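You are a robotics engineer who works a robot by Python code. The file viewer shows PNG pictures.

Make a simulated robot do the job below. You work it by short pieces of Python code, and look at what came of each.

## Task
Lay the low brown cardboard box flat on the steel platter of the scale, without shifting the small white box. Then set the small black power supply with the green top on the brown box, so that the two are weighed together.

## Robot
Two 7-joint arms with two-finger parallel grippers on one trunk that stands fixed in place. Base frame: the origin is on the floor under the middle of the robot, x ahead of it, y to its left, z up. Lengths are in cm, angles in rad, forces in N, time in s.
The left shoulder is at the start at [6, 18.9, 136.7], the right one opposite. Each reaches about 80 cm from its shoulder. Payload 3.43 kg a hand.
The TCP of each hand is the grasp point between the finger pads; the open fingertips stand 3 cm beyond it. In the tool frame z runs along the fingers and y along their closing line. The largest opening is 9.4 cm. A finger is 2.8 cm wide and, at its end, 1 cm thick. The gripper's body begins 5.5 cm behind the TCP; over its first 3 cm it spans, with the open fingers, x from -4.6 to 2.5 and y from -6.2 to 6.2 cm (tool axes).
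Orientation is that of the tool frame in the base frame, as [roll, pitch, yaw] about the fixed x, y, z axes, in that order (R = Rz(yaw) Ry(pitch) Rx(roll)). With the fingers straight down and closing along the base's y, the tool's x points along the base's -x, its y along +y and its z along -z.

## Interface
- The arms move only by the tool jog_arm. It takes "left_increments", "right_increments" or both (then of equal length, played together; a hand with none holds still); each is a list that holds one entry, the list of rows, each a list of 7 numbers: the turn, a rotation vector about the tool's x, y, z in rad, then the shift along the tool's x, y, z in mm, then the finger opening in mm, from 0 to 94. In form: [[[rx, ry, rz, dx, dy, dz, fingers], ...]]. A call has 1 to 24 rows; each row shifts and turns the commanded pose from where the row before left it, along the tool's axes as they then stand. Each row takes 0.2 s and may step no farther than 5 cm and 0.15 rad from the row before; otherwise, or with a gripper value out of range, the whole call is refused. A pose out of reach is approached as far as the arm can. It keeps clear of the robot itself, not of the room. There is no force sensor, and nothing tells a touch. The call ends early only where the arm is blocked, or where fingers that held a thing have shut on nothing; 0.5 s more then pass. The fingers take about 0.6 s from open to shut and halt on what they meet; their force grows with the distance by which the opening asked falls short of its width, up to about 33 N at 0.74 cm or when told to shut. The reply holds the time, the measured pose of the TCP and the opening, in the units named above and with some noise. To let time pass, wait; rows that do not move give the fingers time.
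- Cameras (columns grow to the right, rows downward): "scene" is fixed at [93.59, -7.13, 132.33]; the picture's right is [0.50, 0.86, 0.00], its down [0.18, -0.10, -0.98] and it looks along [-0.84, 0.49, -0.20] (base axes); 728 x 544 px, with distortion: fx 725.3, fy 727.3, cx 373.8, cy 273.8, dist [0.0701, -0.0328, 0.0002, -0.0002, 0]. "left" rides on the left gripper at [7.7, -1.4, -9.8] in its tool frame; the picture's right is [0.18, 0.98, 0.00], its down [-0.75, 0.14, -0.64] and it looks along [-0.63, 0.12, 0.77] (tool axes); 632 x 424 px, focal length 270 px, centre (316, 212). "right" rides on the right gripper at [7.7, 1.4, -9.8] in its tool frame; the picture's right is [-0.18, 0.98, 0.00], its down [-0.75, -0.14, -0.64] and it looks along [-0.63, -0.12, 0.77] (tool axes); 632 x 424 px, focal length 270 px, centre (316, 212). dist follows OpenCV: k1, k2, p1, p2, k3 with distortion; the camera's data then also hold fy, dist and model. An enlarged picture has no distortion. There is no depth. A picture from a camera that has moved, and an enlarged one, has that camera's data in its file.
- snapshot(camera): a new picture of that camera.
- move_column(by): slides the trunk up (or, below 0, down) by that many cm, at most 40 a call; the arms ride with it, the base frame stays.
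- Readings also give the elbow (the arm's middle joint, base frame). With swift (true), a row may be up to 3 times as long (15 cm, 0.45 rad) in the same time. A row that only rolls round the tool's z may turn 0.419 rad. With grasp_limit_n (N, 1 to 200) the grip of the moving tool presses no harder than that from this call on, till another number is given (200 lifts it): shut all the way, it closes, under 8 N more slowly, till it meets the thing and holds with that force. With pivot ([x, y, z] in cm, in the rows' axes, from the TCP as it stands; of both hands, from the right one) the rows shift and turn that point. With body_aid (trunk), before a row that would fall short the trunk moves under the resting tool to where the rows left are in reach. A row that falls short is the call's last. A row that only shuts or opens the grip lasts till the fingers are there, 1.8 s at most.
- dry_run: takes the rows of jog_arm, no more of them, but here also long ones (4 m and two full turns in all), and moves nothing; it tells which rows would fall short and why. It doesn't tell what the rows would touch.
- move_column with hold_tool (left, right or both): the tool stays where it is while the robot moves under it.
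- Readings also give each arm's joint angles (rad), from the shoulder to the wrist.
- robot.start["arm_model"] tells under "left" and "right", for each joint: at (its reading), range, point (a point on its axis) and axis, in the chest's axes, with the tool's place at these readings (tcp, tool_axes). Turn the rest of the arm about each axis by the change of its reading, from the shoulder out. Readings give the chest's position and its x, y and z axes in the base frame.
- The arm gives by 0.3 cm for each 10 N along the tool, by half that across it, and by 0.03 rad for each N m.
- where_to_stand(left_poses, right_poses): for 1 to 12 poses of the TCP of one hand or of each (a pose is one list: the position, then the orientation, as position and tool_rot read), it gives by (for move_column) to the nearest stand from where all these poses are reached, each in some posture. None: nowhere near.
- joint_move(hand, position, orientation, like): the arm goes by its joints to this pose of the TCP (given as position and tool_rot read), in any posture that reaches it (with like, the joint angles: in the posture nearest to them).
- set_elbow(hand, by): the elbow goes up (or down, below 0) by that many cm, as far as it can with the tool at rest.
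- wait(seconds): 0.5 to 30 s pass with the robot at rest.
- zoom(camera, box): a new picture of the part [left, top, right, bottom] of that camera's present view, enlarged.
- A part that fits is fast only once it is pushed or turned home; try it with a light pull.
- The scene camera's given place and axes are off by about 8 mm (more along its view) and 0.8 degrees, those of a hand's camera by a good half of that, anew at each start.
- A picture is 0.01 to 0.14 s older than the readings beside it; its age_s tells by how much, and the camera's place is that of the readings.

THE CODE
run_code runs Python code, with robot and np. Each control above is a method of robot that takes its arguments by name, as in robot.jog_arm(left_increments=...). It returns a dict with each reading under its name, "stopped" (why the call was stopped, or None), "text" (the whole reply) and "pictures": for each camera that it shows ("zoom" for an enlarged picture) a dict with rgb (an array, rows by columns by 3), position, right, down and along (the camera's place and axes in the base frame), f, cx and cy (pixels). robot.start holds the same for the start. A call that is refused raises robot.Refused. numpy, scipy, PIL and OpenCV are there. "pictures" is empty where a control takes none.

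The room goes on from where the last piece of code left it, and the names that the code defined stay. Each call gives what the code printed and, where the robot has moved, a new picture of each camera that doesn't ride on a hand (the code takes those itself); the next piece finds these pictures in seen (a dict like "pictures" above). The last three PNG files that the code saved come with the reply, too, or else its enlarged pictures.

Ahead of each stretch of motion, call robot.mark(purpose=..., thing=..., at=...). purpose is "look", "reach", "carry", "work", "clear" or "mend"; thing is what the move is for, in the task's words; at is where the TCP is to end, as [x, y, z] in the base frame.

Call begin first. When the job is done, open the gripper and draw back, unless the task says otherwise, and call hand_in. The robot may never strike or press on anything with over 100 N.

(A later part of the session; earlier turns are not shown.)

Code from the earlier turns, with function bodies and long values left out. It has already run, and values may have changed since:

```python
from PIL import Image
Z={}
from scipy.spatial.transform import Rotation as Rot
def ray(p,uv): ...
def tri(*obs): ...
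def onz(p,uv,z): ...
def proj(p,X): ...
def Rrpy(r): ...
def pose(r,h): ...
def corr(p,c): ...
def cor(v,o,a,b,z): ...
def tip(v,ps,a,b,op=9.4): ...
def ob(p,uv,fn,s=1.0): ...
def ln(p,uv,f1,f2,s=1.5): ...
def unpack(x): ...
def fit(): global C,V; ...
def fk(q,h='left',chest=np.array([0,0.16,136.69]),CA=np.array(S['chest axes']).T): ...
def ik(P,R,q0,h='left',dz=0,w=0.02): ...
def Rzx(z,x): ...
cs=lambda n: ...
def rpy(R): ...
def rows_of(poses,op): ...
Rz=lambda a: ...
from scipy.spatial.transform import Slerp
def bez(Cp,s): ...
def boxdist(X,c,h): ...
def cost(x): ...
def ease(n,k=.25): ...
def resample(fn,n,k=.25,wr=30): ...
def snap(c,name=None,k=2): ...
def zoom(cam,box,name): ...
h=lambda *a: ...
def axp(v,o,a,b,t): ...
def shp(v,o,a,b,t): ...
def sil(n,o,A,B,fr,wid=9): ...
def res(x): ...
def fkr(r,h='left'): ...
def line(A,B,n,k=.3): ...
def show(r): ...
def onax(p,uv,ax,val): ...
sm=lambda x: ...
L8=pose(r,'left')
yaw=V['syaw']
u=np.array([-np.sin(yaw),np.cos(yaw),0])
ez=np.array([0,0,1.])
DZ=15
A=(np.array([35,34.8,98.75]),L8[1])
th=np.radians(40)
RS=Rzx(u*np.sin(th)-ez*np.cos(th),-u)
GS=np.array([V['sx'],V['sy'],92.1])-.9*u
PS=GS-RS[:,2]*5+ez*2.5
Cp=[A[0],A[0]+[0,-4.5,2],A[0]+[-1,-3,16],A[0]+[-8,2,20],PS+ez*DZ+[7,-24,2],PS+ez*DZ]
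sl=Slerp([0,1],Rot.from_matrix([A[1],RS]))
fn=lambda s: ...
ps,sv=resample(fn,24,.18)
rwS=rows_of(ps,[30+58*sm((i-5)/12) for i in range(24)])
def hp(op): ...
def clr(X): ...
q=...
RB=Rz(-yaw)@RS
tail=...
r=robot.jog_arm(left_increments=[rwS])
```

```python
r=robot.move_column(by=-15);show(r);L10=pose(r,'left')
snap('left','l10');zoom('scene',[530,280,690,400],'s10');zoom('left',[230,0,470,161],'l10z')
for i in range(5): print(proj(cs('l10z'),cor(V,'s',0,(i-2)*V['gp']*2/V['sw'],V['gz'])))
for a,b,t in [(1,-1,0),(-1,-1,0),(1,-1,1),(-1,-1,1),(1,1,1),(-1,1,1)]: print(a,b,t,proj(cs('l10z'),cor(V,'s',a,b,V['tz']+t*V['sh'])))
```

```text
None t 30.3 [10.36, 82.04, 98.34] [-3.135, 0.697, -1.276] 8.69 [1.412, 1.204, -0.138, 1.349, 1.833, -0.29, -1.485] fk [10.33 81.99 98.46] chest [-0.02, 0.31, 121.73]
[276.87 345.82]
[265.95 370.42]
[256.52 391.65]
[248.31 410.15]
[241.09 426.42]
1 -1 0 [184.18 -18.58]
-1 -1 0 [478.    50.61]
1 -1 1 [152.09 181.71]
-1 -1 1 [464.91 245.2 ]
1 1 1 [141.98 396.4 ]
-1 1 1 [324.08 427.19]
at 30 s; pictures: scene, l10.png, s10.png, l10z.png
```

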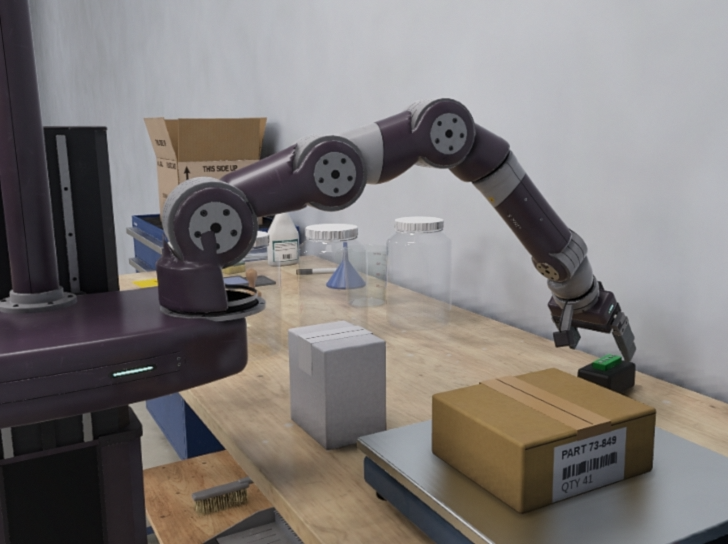

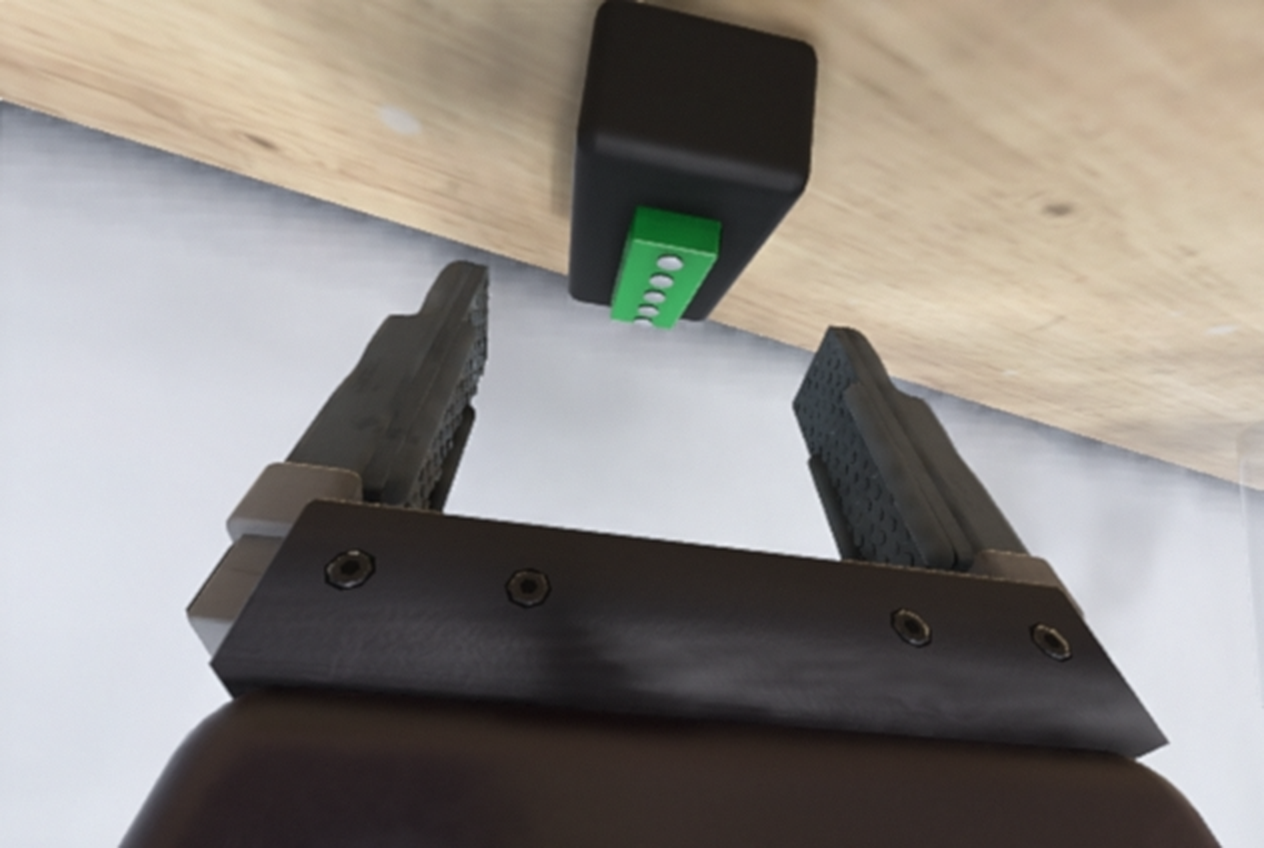

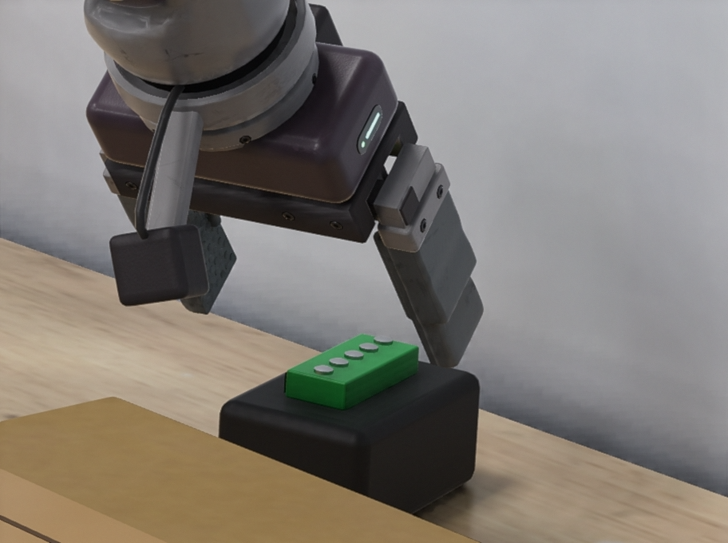

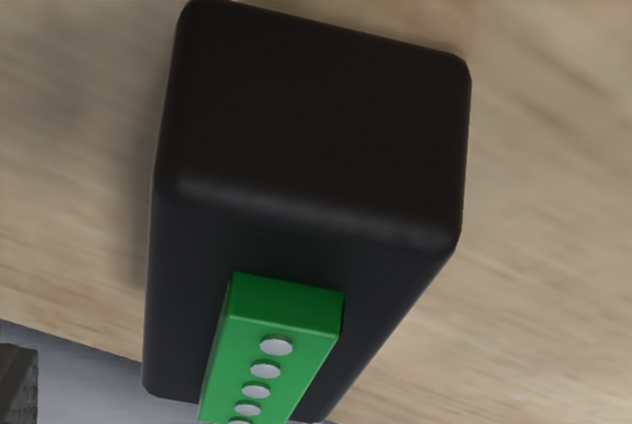

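```python
A=(np.array([10.33,82.0,98.3]),L10[1])
rw=rows_of(line(A,(GS,RS),7),[88,88,88,86,82,78,74]);rw.append([0,0,0,0,0,0,0])
d=robot.dry_run(left_increments=[rw])['text'];print(d)
if d.startswith('every'):
    r=robot.jog_arm(left_increments=[rw]);show(r);L11=pose(r,'left')
    snap('left','l11');zoom('scene',[530,290,690,410],'s11');snap('right','r11')
```

```text
every row is in reach
None t 33.0 [9.5, 84.87, 92.19] [-3.136, 0.693, -1.274] 6.37 [1.436, 1.473, -0.18, 1.052, 2.058, -0.302, -1.738] fk [ 9.5  84.91 92.15] chest [0.0, 0.29, 121.73]
at 33 s; pictures: scene, l11.png, s11.png, r11.png
```

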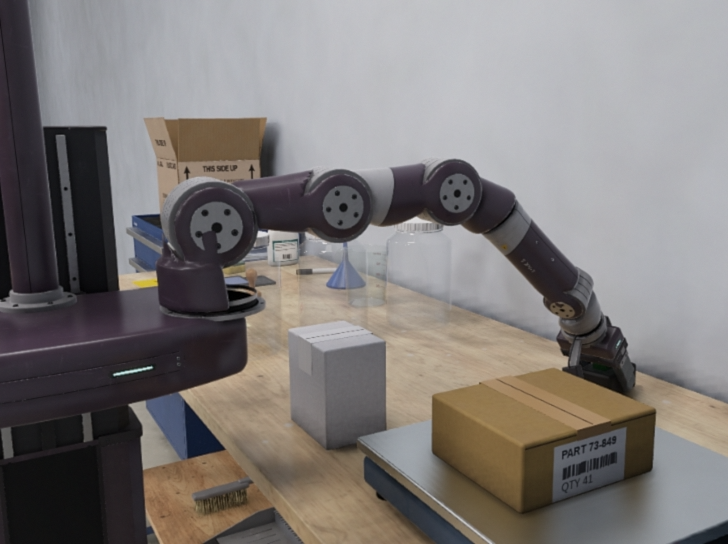

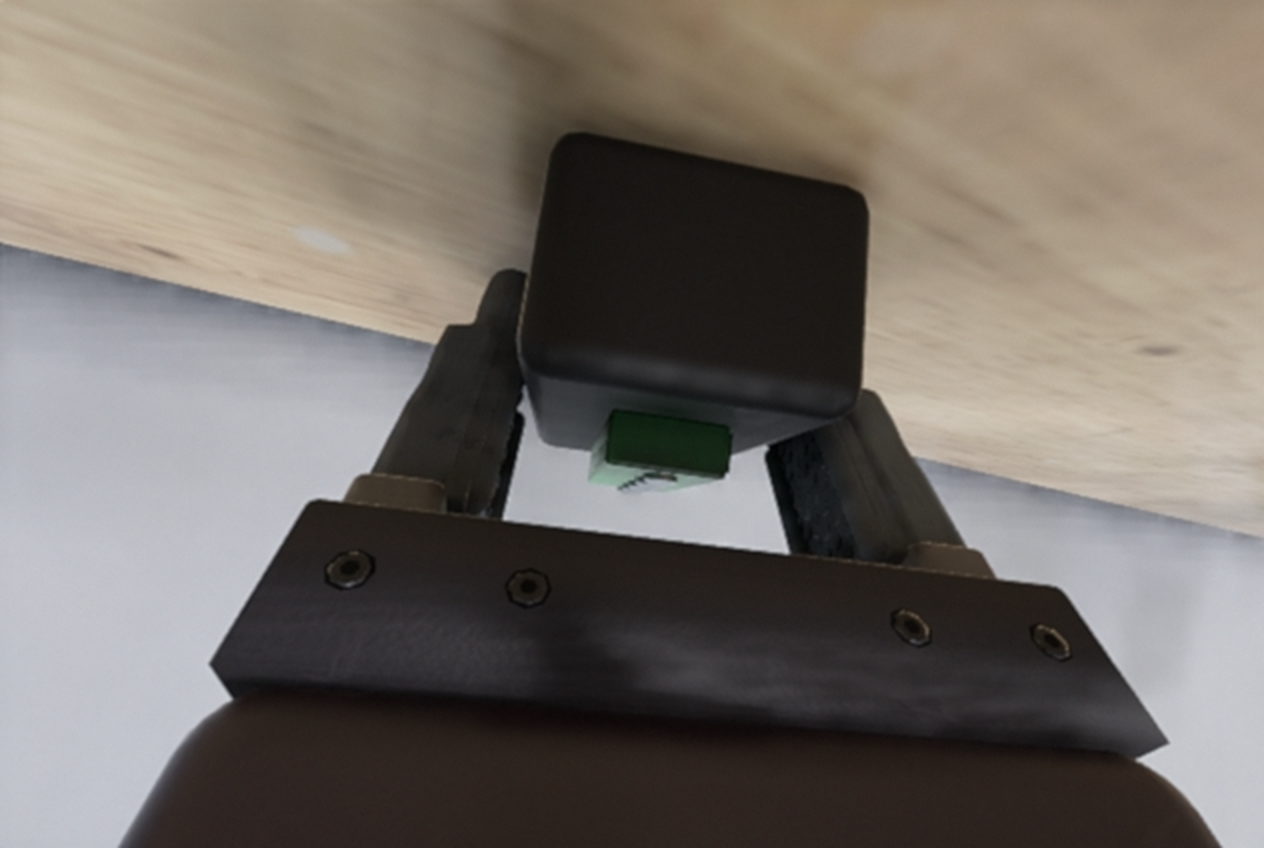

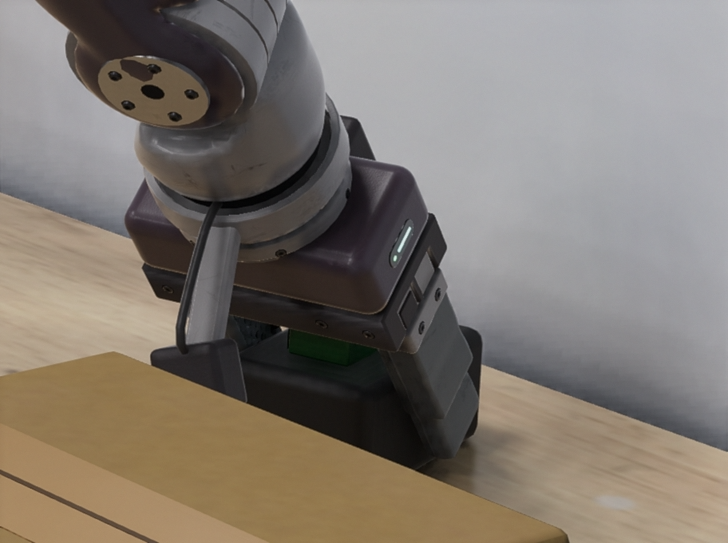

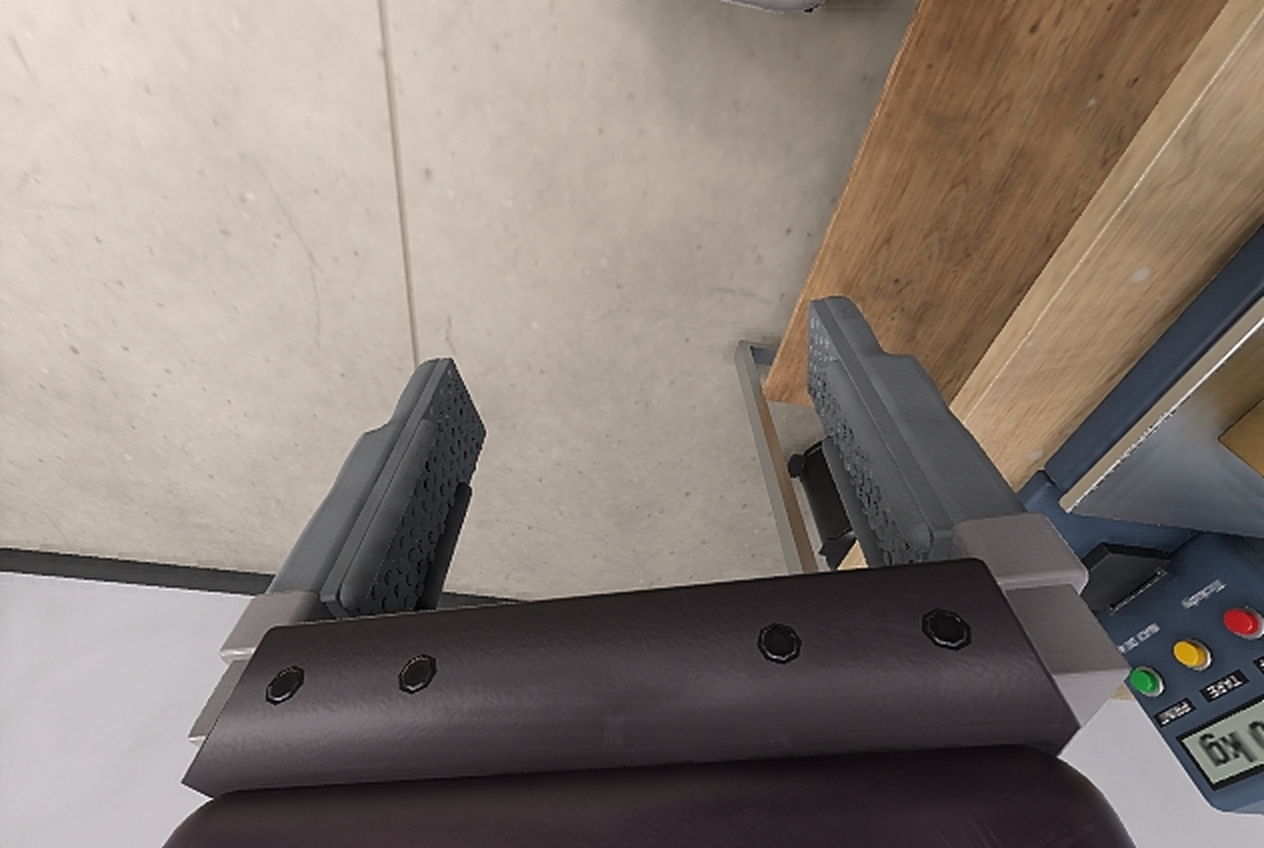

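```python
rr=robot.snapshot(camera='left');print({k:v for k,v in rr.items() if k!='pictures'})
snap('left','l12');zoom('left',[170,50,510,290],'l12z');zoom('scene',[560,320,670,402],'s12')
for a,b,t in [(1,-1,0),(-1,-1,0),(1,-1,1),(-1,-1,1),(1,1,1),(-1,1,1)]: print(a,b,t,2*proj(cs('l12'),cor(V,'s',a,b,V['tz']+t*V['sh'])))
for op in (5.7,6.37): print(op,[2*proj(cs('l12'),tip(V,L11,-1,b,op)) for b in (-1,1)])
```

```text
{'stopped': None, 'text': 'taken', 'taken': ''}
1 -1 0 [556.27 122.61]
-1 -1 0 [879.08 189.84]
1 -1 1 [515.15 365.18]
-1 -1 1 [869.72 420.36]
1 1 1 [536.64 446.71]
-1 1 1 [707.92 470.55]
5.7 [array([546.71, 288.4 ]), array([769.37, 325.83])]
6.37 [array([532.95, 286.08]), array([781.81, 327.92])]
at 33 s; pictures: l12.png, l12z.png, s12.png
```

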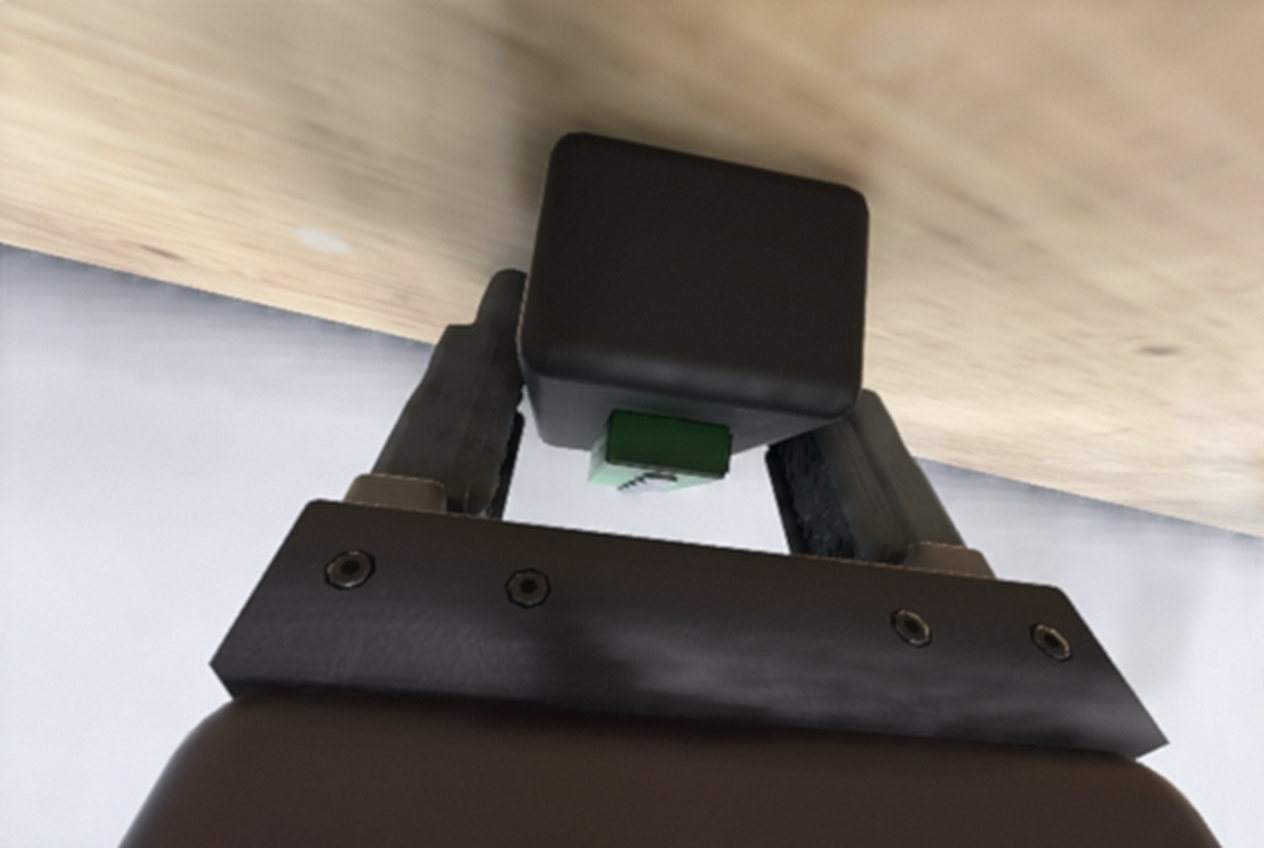

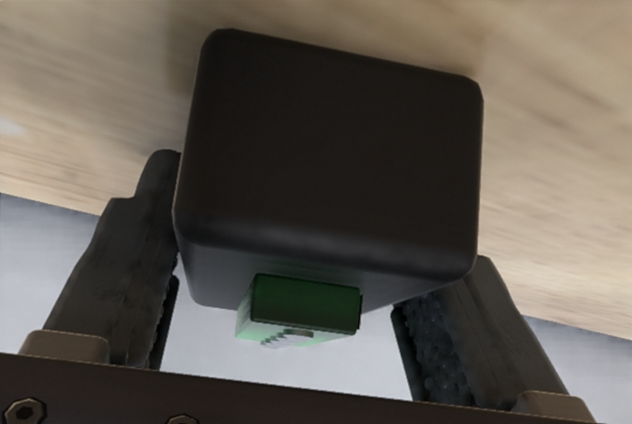

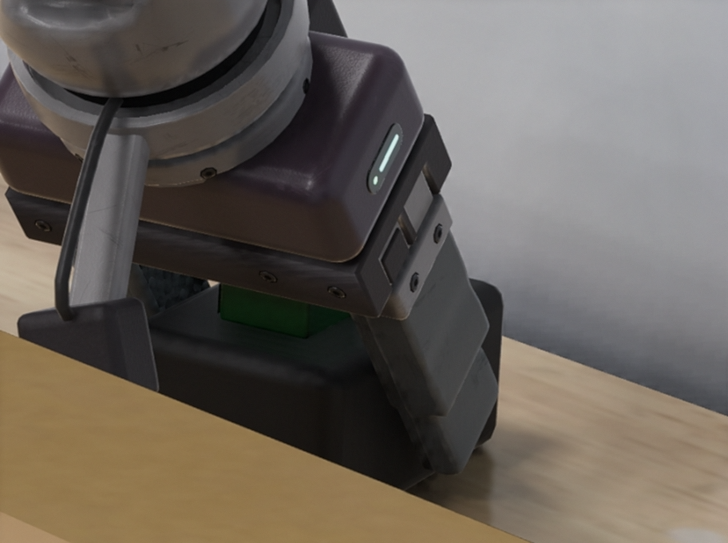

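```python
TOP=102.45
RB=Rz(-yaw)@L11[1];GB=np.array([34.6,47.6-.95,TOP+92.15-88.15])
robot.mark(purpose='carry',thing='small black power supply with the green top',at=GB.round(1).tolist())
A=(np.array([9.47,84.88,92.15]),L11[1]);A2=(A[0]+[0.2,-.8,6],L11[1])
r=robot.jog_arm(left_increments=[rows_of(line(A,A2,5),0)]);show(r);L13=pose(r,'left')
zoom('left',[170,50,510,290],'l13z');zoom('scene',[540,290,680,395],'s13')
```

```text
None t 34.4 [9.71, 84.06, 98.0] [-3.142, 0.697, -1.277] 6.37 [1.429, 1.288, -0.173, 1.22, 2.077, -0.314, -1.756] fk [ 9.69 84.09 98.07] chest [0.01, 0.36, 121.73]
at 34 s; pictures: scene, l13z.png, s13.png
```

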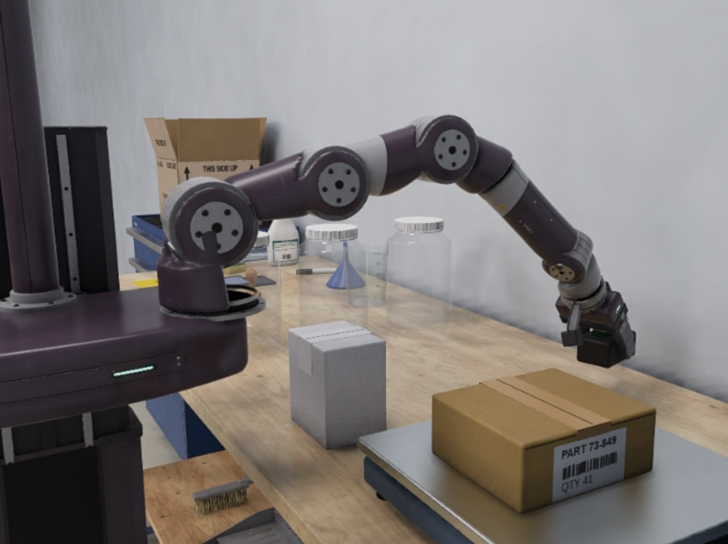

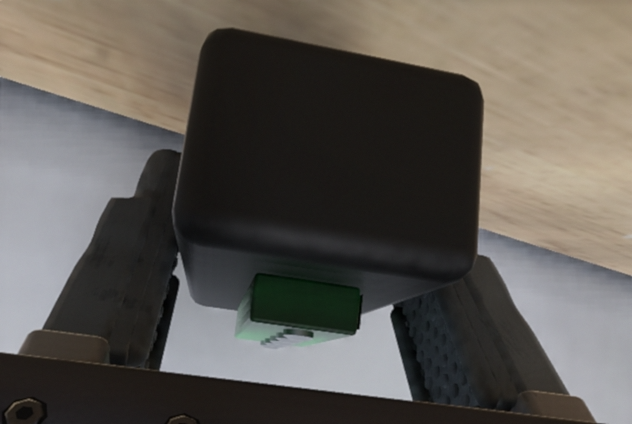

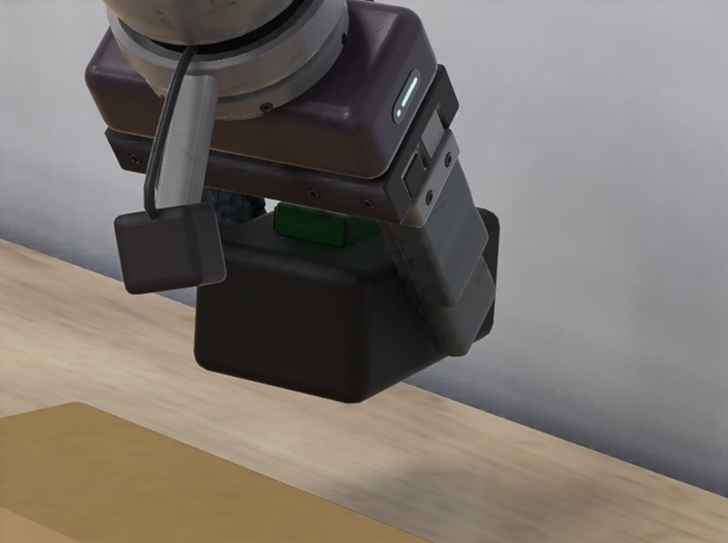

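```python
A=(np.array([9.68,84.07,98.1]),L13[1]);Bp=GB+ez*1.2
Cp=[A[0],A[0]+[1,-3,13],Bp+[-9,14,6],Bp+[0,0,5],Bp]
sl=Slerp([0,1],Rot.from_matrix([A[1],RB]))
fn=lambda s:(bez(Cp,s),sl(float(sm(s/.9))).as_matrix())
ps,sv=resample(fn,21,.25);rw=rows_of(ps,0)
PSU=np.array([L11[1].T@(cor(V,'s',a,b,88.15)-L11[0]) for a in(1,-1) for b in(1,0,-1)])
cl=np.array([clr(p+np.r_[hp(64),PSU]@R.T) for p,R in ps]);print(cl.T)
d=robot.dry_run(left_increments=[rw])['text'];print(d)
if d.startswith('every') and cl[:-3].min()>2.5:
    r=robot.jog_arm(left_increments=[rw]);show(r);L14=pose(r,'left')
    snap('left','l14');zoom('scene',[420,300,680,520],'s14')
```

```text
[[16.3 16.1 15.7 14.9 13.5 11.8 10.2  9.   8.4  8.6  8.8  6.8  5.4  5.1
   5.2  5.2  4.9  4.4  3.7  2.7  1.8  1.2]
 [ 5.3  5.7  6.4  7.6  9.1 10.7 10.6 10.1 10.2 10.7 11.4 11.9 12.3 12.5
  12.6 12.5 12.3 11.8 11.  10.1  9.1  8.5]
 [26.4 26.5 26.3 25.7 24.7 23.5 22.3 21.4 20.7 20.4 20.4 20.8 20.2 19.8
  19.8 20.1 20.7 21.5 22.1 22.5 22.4 22.3]
 [ 5.9  6.5  7.6  9.2 11.  12.9 14.5 15.8 16.8 17.7 18.3 18.8 19.2 19.4
  19.5 19.5 19.2 18.7 18.  17.  16.1 15.5]]
every row is in reach
None t 39.6 [34.65, 46.71, 107.6] [-3.141, 0.691, -1.571] 6.37 [0.475, 0.49, 0.072, 2.208, 1.58, -0.602, -0.6] fk [ 34.54  46.45 107.74] chest [0.11, 0.05, 121.86]
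at 40 s; pictures: scene, l14.png, s14.png
```

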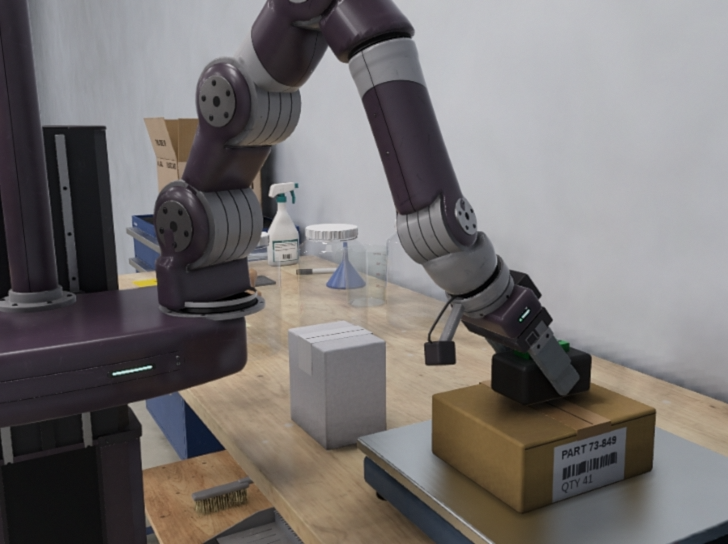

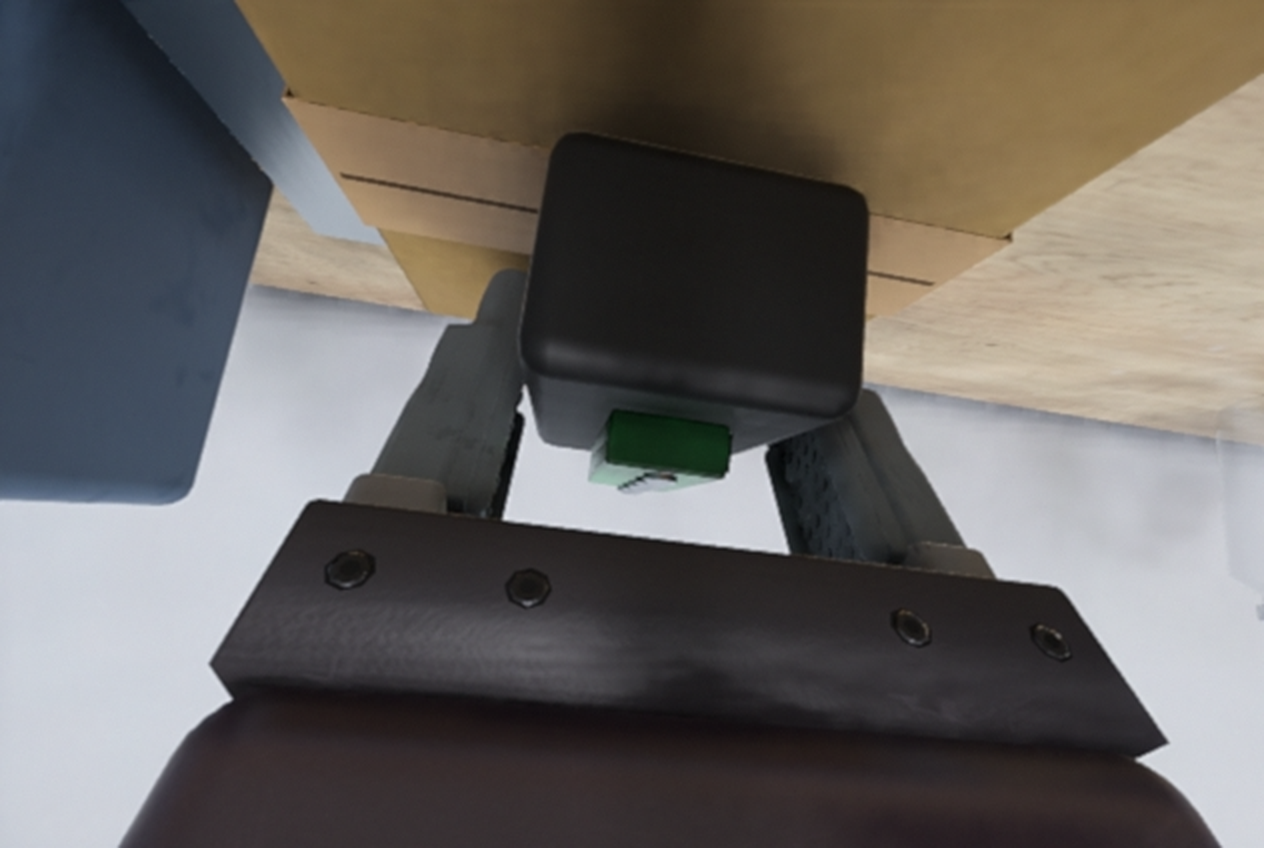

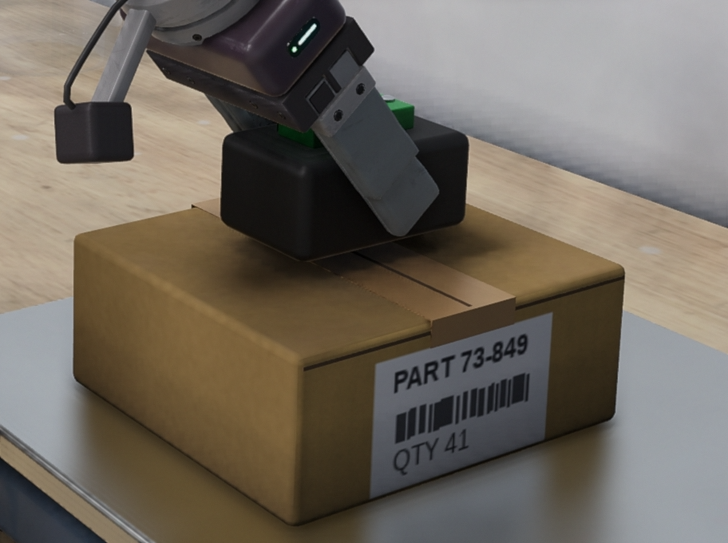

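```python
t1=tri((cs('l14'),h(283,97)),(cs('s14'),(431,320)));t2=tri((cs('l14'),h(1012,240)),(cs('s14'),(191,204)));print(t1,t2)
zt=(t1[0][2]+t2[0][2])/2
if abs(zt-TOP)<.3:
    A=(np.array([34.6,46.65,107.62]),L14[1]);B=(np.array([34.6,46.65,(zt+TOP)/2+3.95]),L14[1])
    r=robot.jog_arm(left_increments=[rows_of(line(A,B,4),0)]);show(r);L15=pose(r,'left')
    snap('left','l15');zoom('scene',[470,330,620,442],'s15');zoom('right',[532,300,632,410],'r15')
```

```text
(array([ 42.84,  44.89, 102.66]), [0.03, 0.03]) (array([ 27.55,  44.36, 102.99]), [0.01, 0.01])
at 40 s; pictures: none, as the robot has not moved
```

```python
for z in (102.3,102.45,102.6,102.75,102.9):
    a=onz(cs('l14'),h(283,97),z);b=onz(cs('l14'),h(1012,240),z)
    print(z,a,b,round(np.linalg.norm(a-b),2),onz(cs('s14'),(431,320),z),onz(cs('s14'),(191,204),z))
print('tape at start',tri((cs('sbox'),(499,73)),(cs('lbox'),(434,89))),tri((cs('sbox'),(227,108)),(cs('lbox'),(39,2))))
print(proj(cs('s14'),L14[0]+PSU@L14[1].T))
print([proj(cs('s14'),L14[0]+L14[1]@[a*1.4,-4.1,3]) for a in(1,-1)])
```

```text
102.3 [ 43.12  45.33 102.3 ] [ 26.7   45.28 102.3 ] 16.43 [ 42.2   45.57 102.3 ] [ 26.06  45.53 102.3 ]
102.45 [ 43.    45.12 102.45] [ 26.88  45.07 102.45] 16.11 [ 42.45  45.32 102.45] [ 26.38  45.27 102.45]
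102.6 [ 42.87  44.92 102.6 ] [ 27.07  44.87 102.6 ] 15.79 [ 42.69  45.07 102.6 ] [ 26.71  45.02 102.6 ]
102.75 [ 42.74  44.72 102.75] [ 27.26  44.67 102.75] 15.48 [ 42.94  44.81 102.75] [ 27.03  44.77 102.75]
102.9 [ 42.61  44.51 102.9 ] [ 27.45  44.46 102.9 ] 15.16 [ 43.19  44.56 102.9 ] [ 27.35  44.52 102.9 ]
tape at start (array([  2.31,  47.03, 110.22]), [0.07, 0.07]) (array([  2.23,  31.13, 110.19]), [0.16, 0.16])
[[466.74 225.44]
 [388.01 245.2 ]
 [304.66 266.12]
 [378.68 188.36]
 [302.11 205.99]
 [221.32 224.6 ]]
[array([408.72, 237.1 ]), array([447.16, 189.25])]
at 40 s; pictures: none, as the robot has not moved
```

```python
A=(np.array([34.6,46.65,107.6]),L14[1]);B=(np.array([34.6,46.65,106.47]),L14[1])
r=robot.jog_arm(left_increments=[rows_of(line(A,B,4),0)]);show(r);L15=pose(r,'left')
snap('left','l15');zoom('scene',[470,330,620,442],'s15');zoom('right',[532,300,632,410],'r15')
```

```text
None t 40.7 [34.55, 46.45, 106.64] [-3.137, 0.697, -1.566] 6.37 [0.471, 0.51, 0.096, 2.197, 1.529, -0.607, -0.534] fk [ 34.55  46.5  106.84] chest [0.03, 0.13, 121.92]
at 41 s; pictures: scene, l15.png, s15.png, r15.png
```

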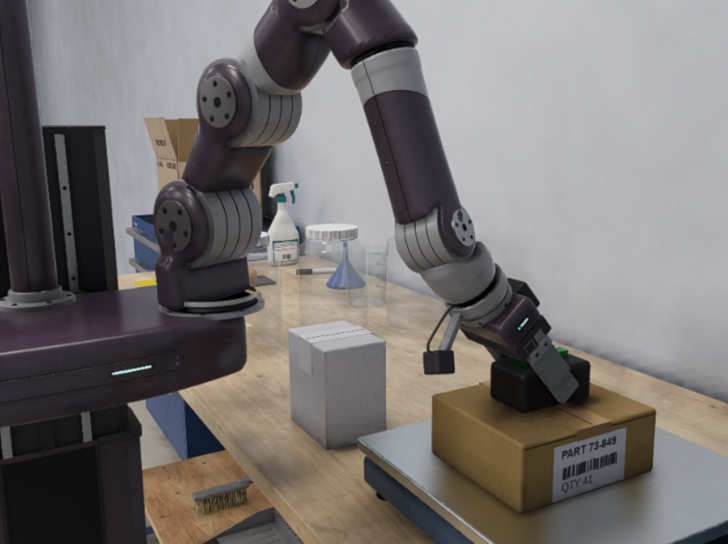

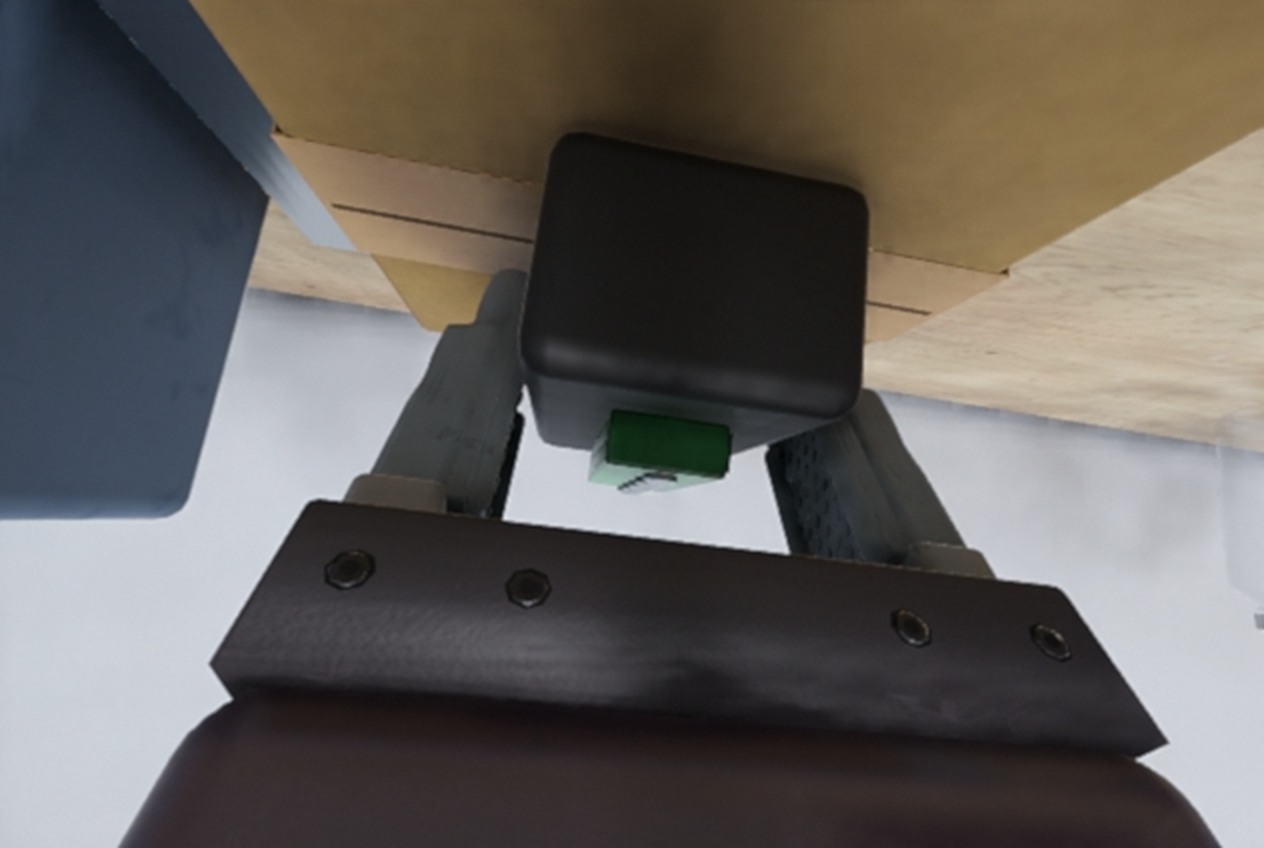

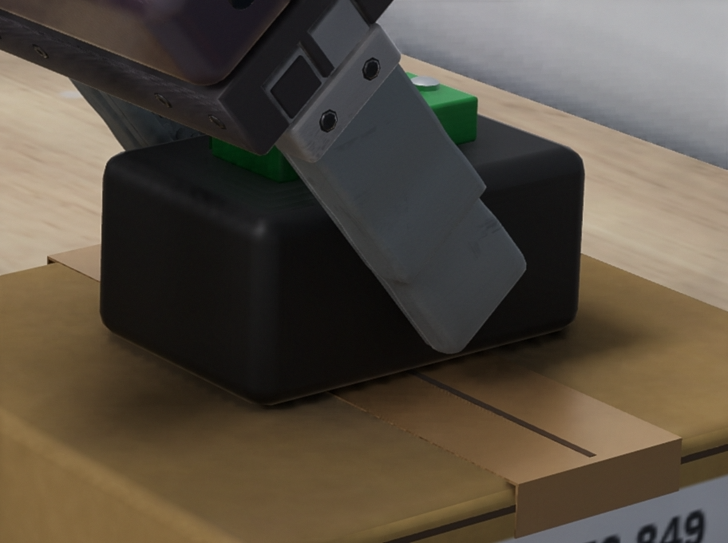

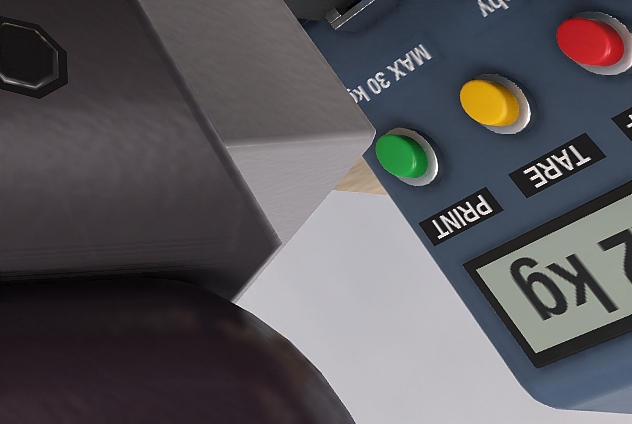

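```python
A=(np.array([34.55,46.5,106.6]),L15[1]);B=(A[0]-A[1][:,2]*9+ez*7,A[1])
rw=[[0,0,0,0,0,0,90]]+rows_of(line(A,B,9),90)
d=robot.dry_run(left_increments=[rw])['text'];print(d,B[0])
if d.startswith('every'):
    robot.mark(purpose='clear',thing='small black power supply with the green top',at=B[0].round(1).tolist())
    r=robot.jog_arm(left_increments=[rw]);show(r)
    zoom('scene',[400,240,700,530],'s16');zoom('right',[532,300,632,410],'r16')
    p=robot.zoom(camera='scene',box=[240,255,440,455])['pictures']['zoom']
    Image.fromarray(np.hstack([Z['sbox']['rgb'][150:,180:540],p['rgb'][150:,180:540]])).save('white_cmp.png')
    for im in (Z['sbox']['rgb'],p['rgb']):
        g=(im[...,0].astype(float)-im[...,2])[340:420].mean(0);dg=np.abs(np.gradient(g))
        print('white box edges px',210+dg[210:250].argmax(),470+dg[470:510].argmax())
```

```text
every row is in reach [ 34.54  40.72 120.5 ]
None t 43.4 [34.39, 40.87, 120.47] [-3.14, 0.689, -1.574] 8.98 [0.305, 0.208, -0.122, 2.269, 2.164, -0.82, -1.171] fk [ 34.45  40.85 120.54] chest [0.05, 0.16, 121.9]
white box edges px 227 489
white box edges px 227 489
at 43 s; pictures: scene, s16.png, r16.png, white_cmp.png
```

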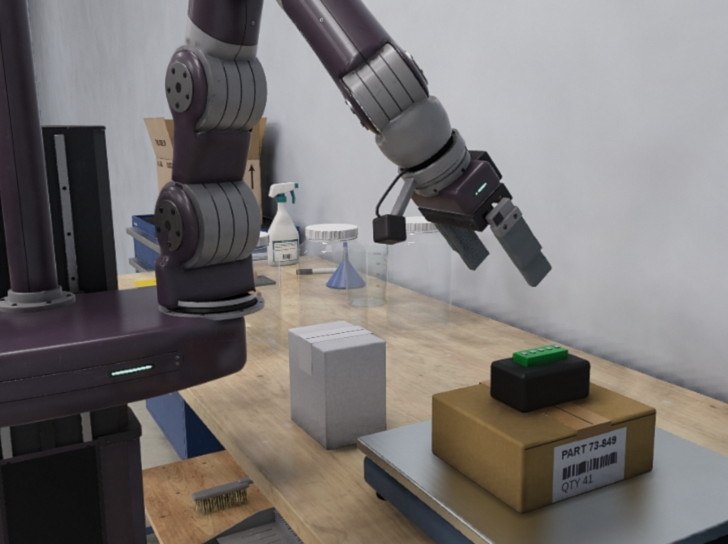

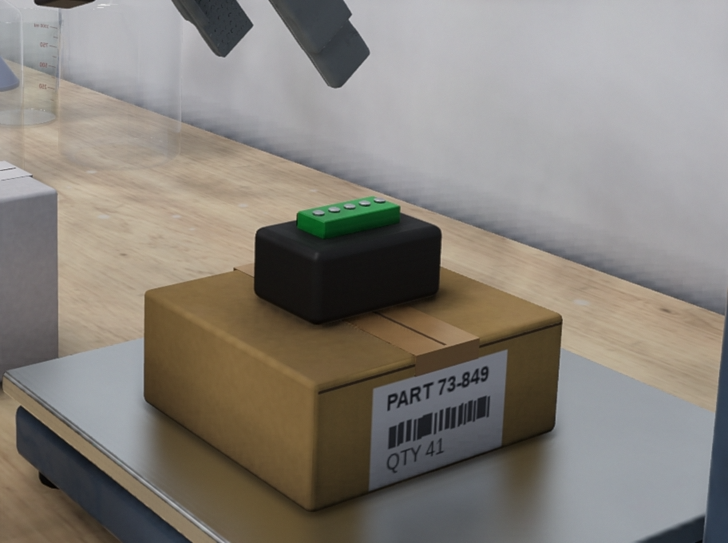

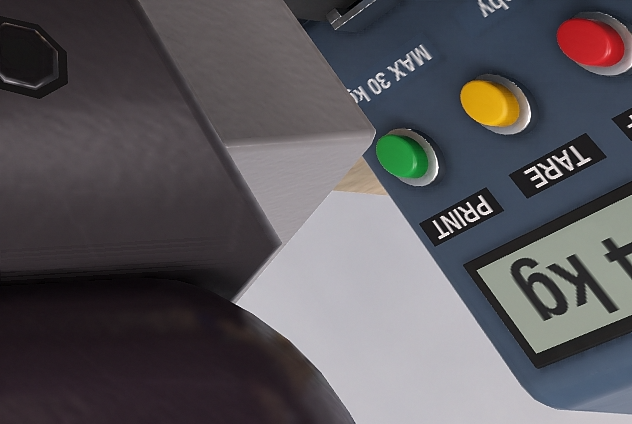

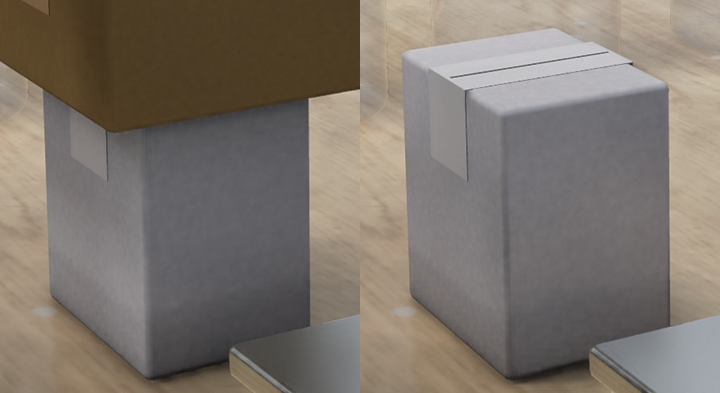

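Request:
hand_in()

```text
Handed in.
```

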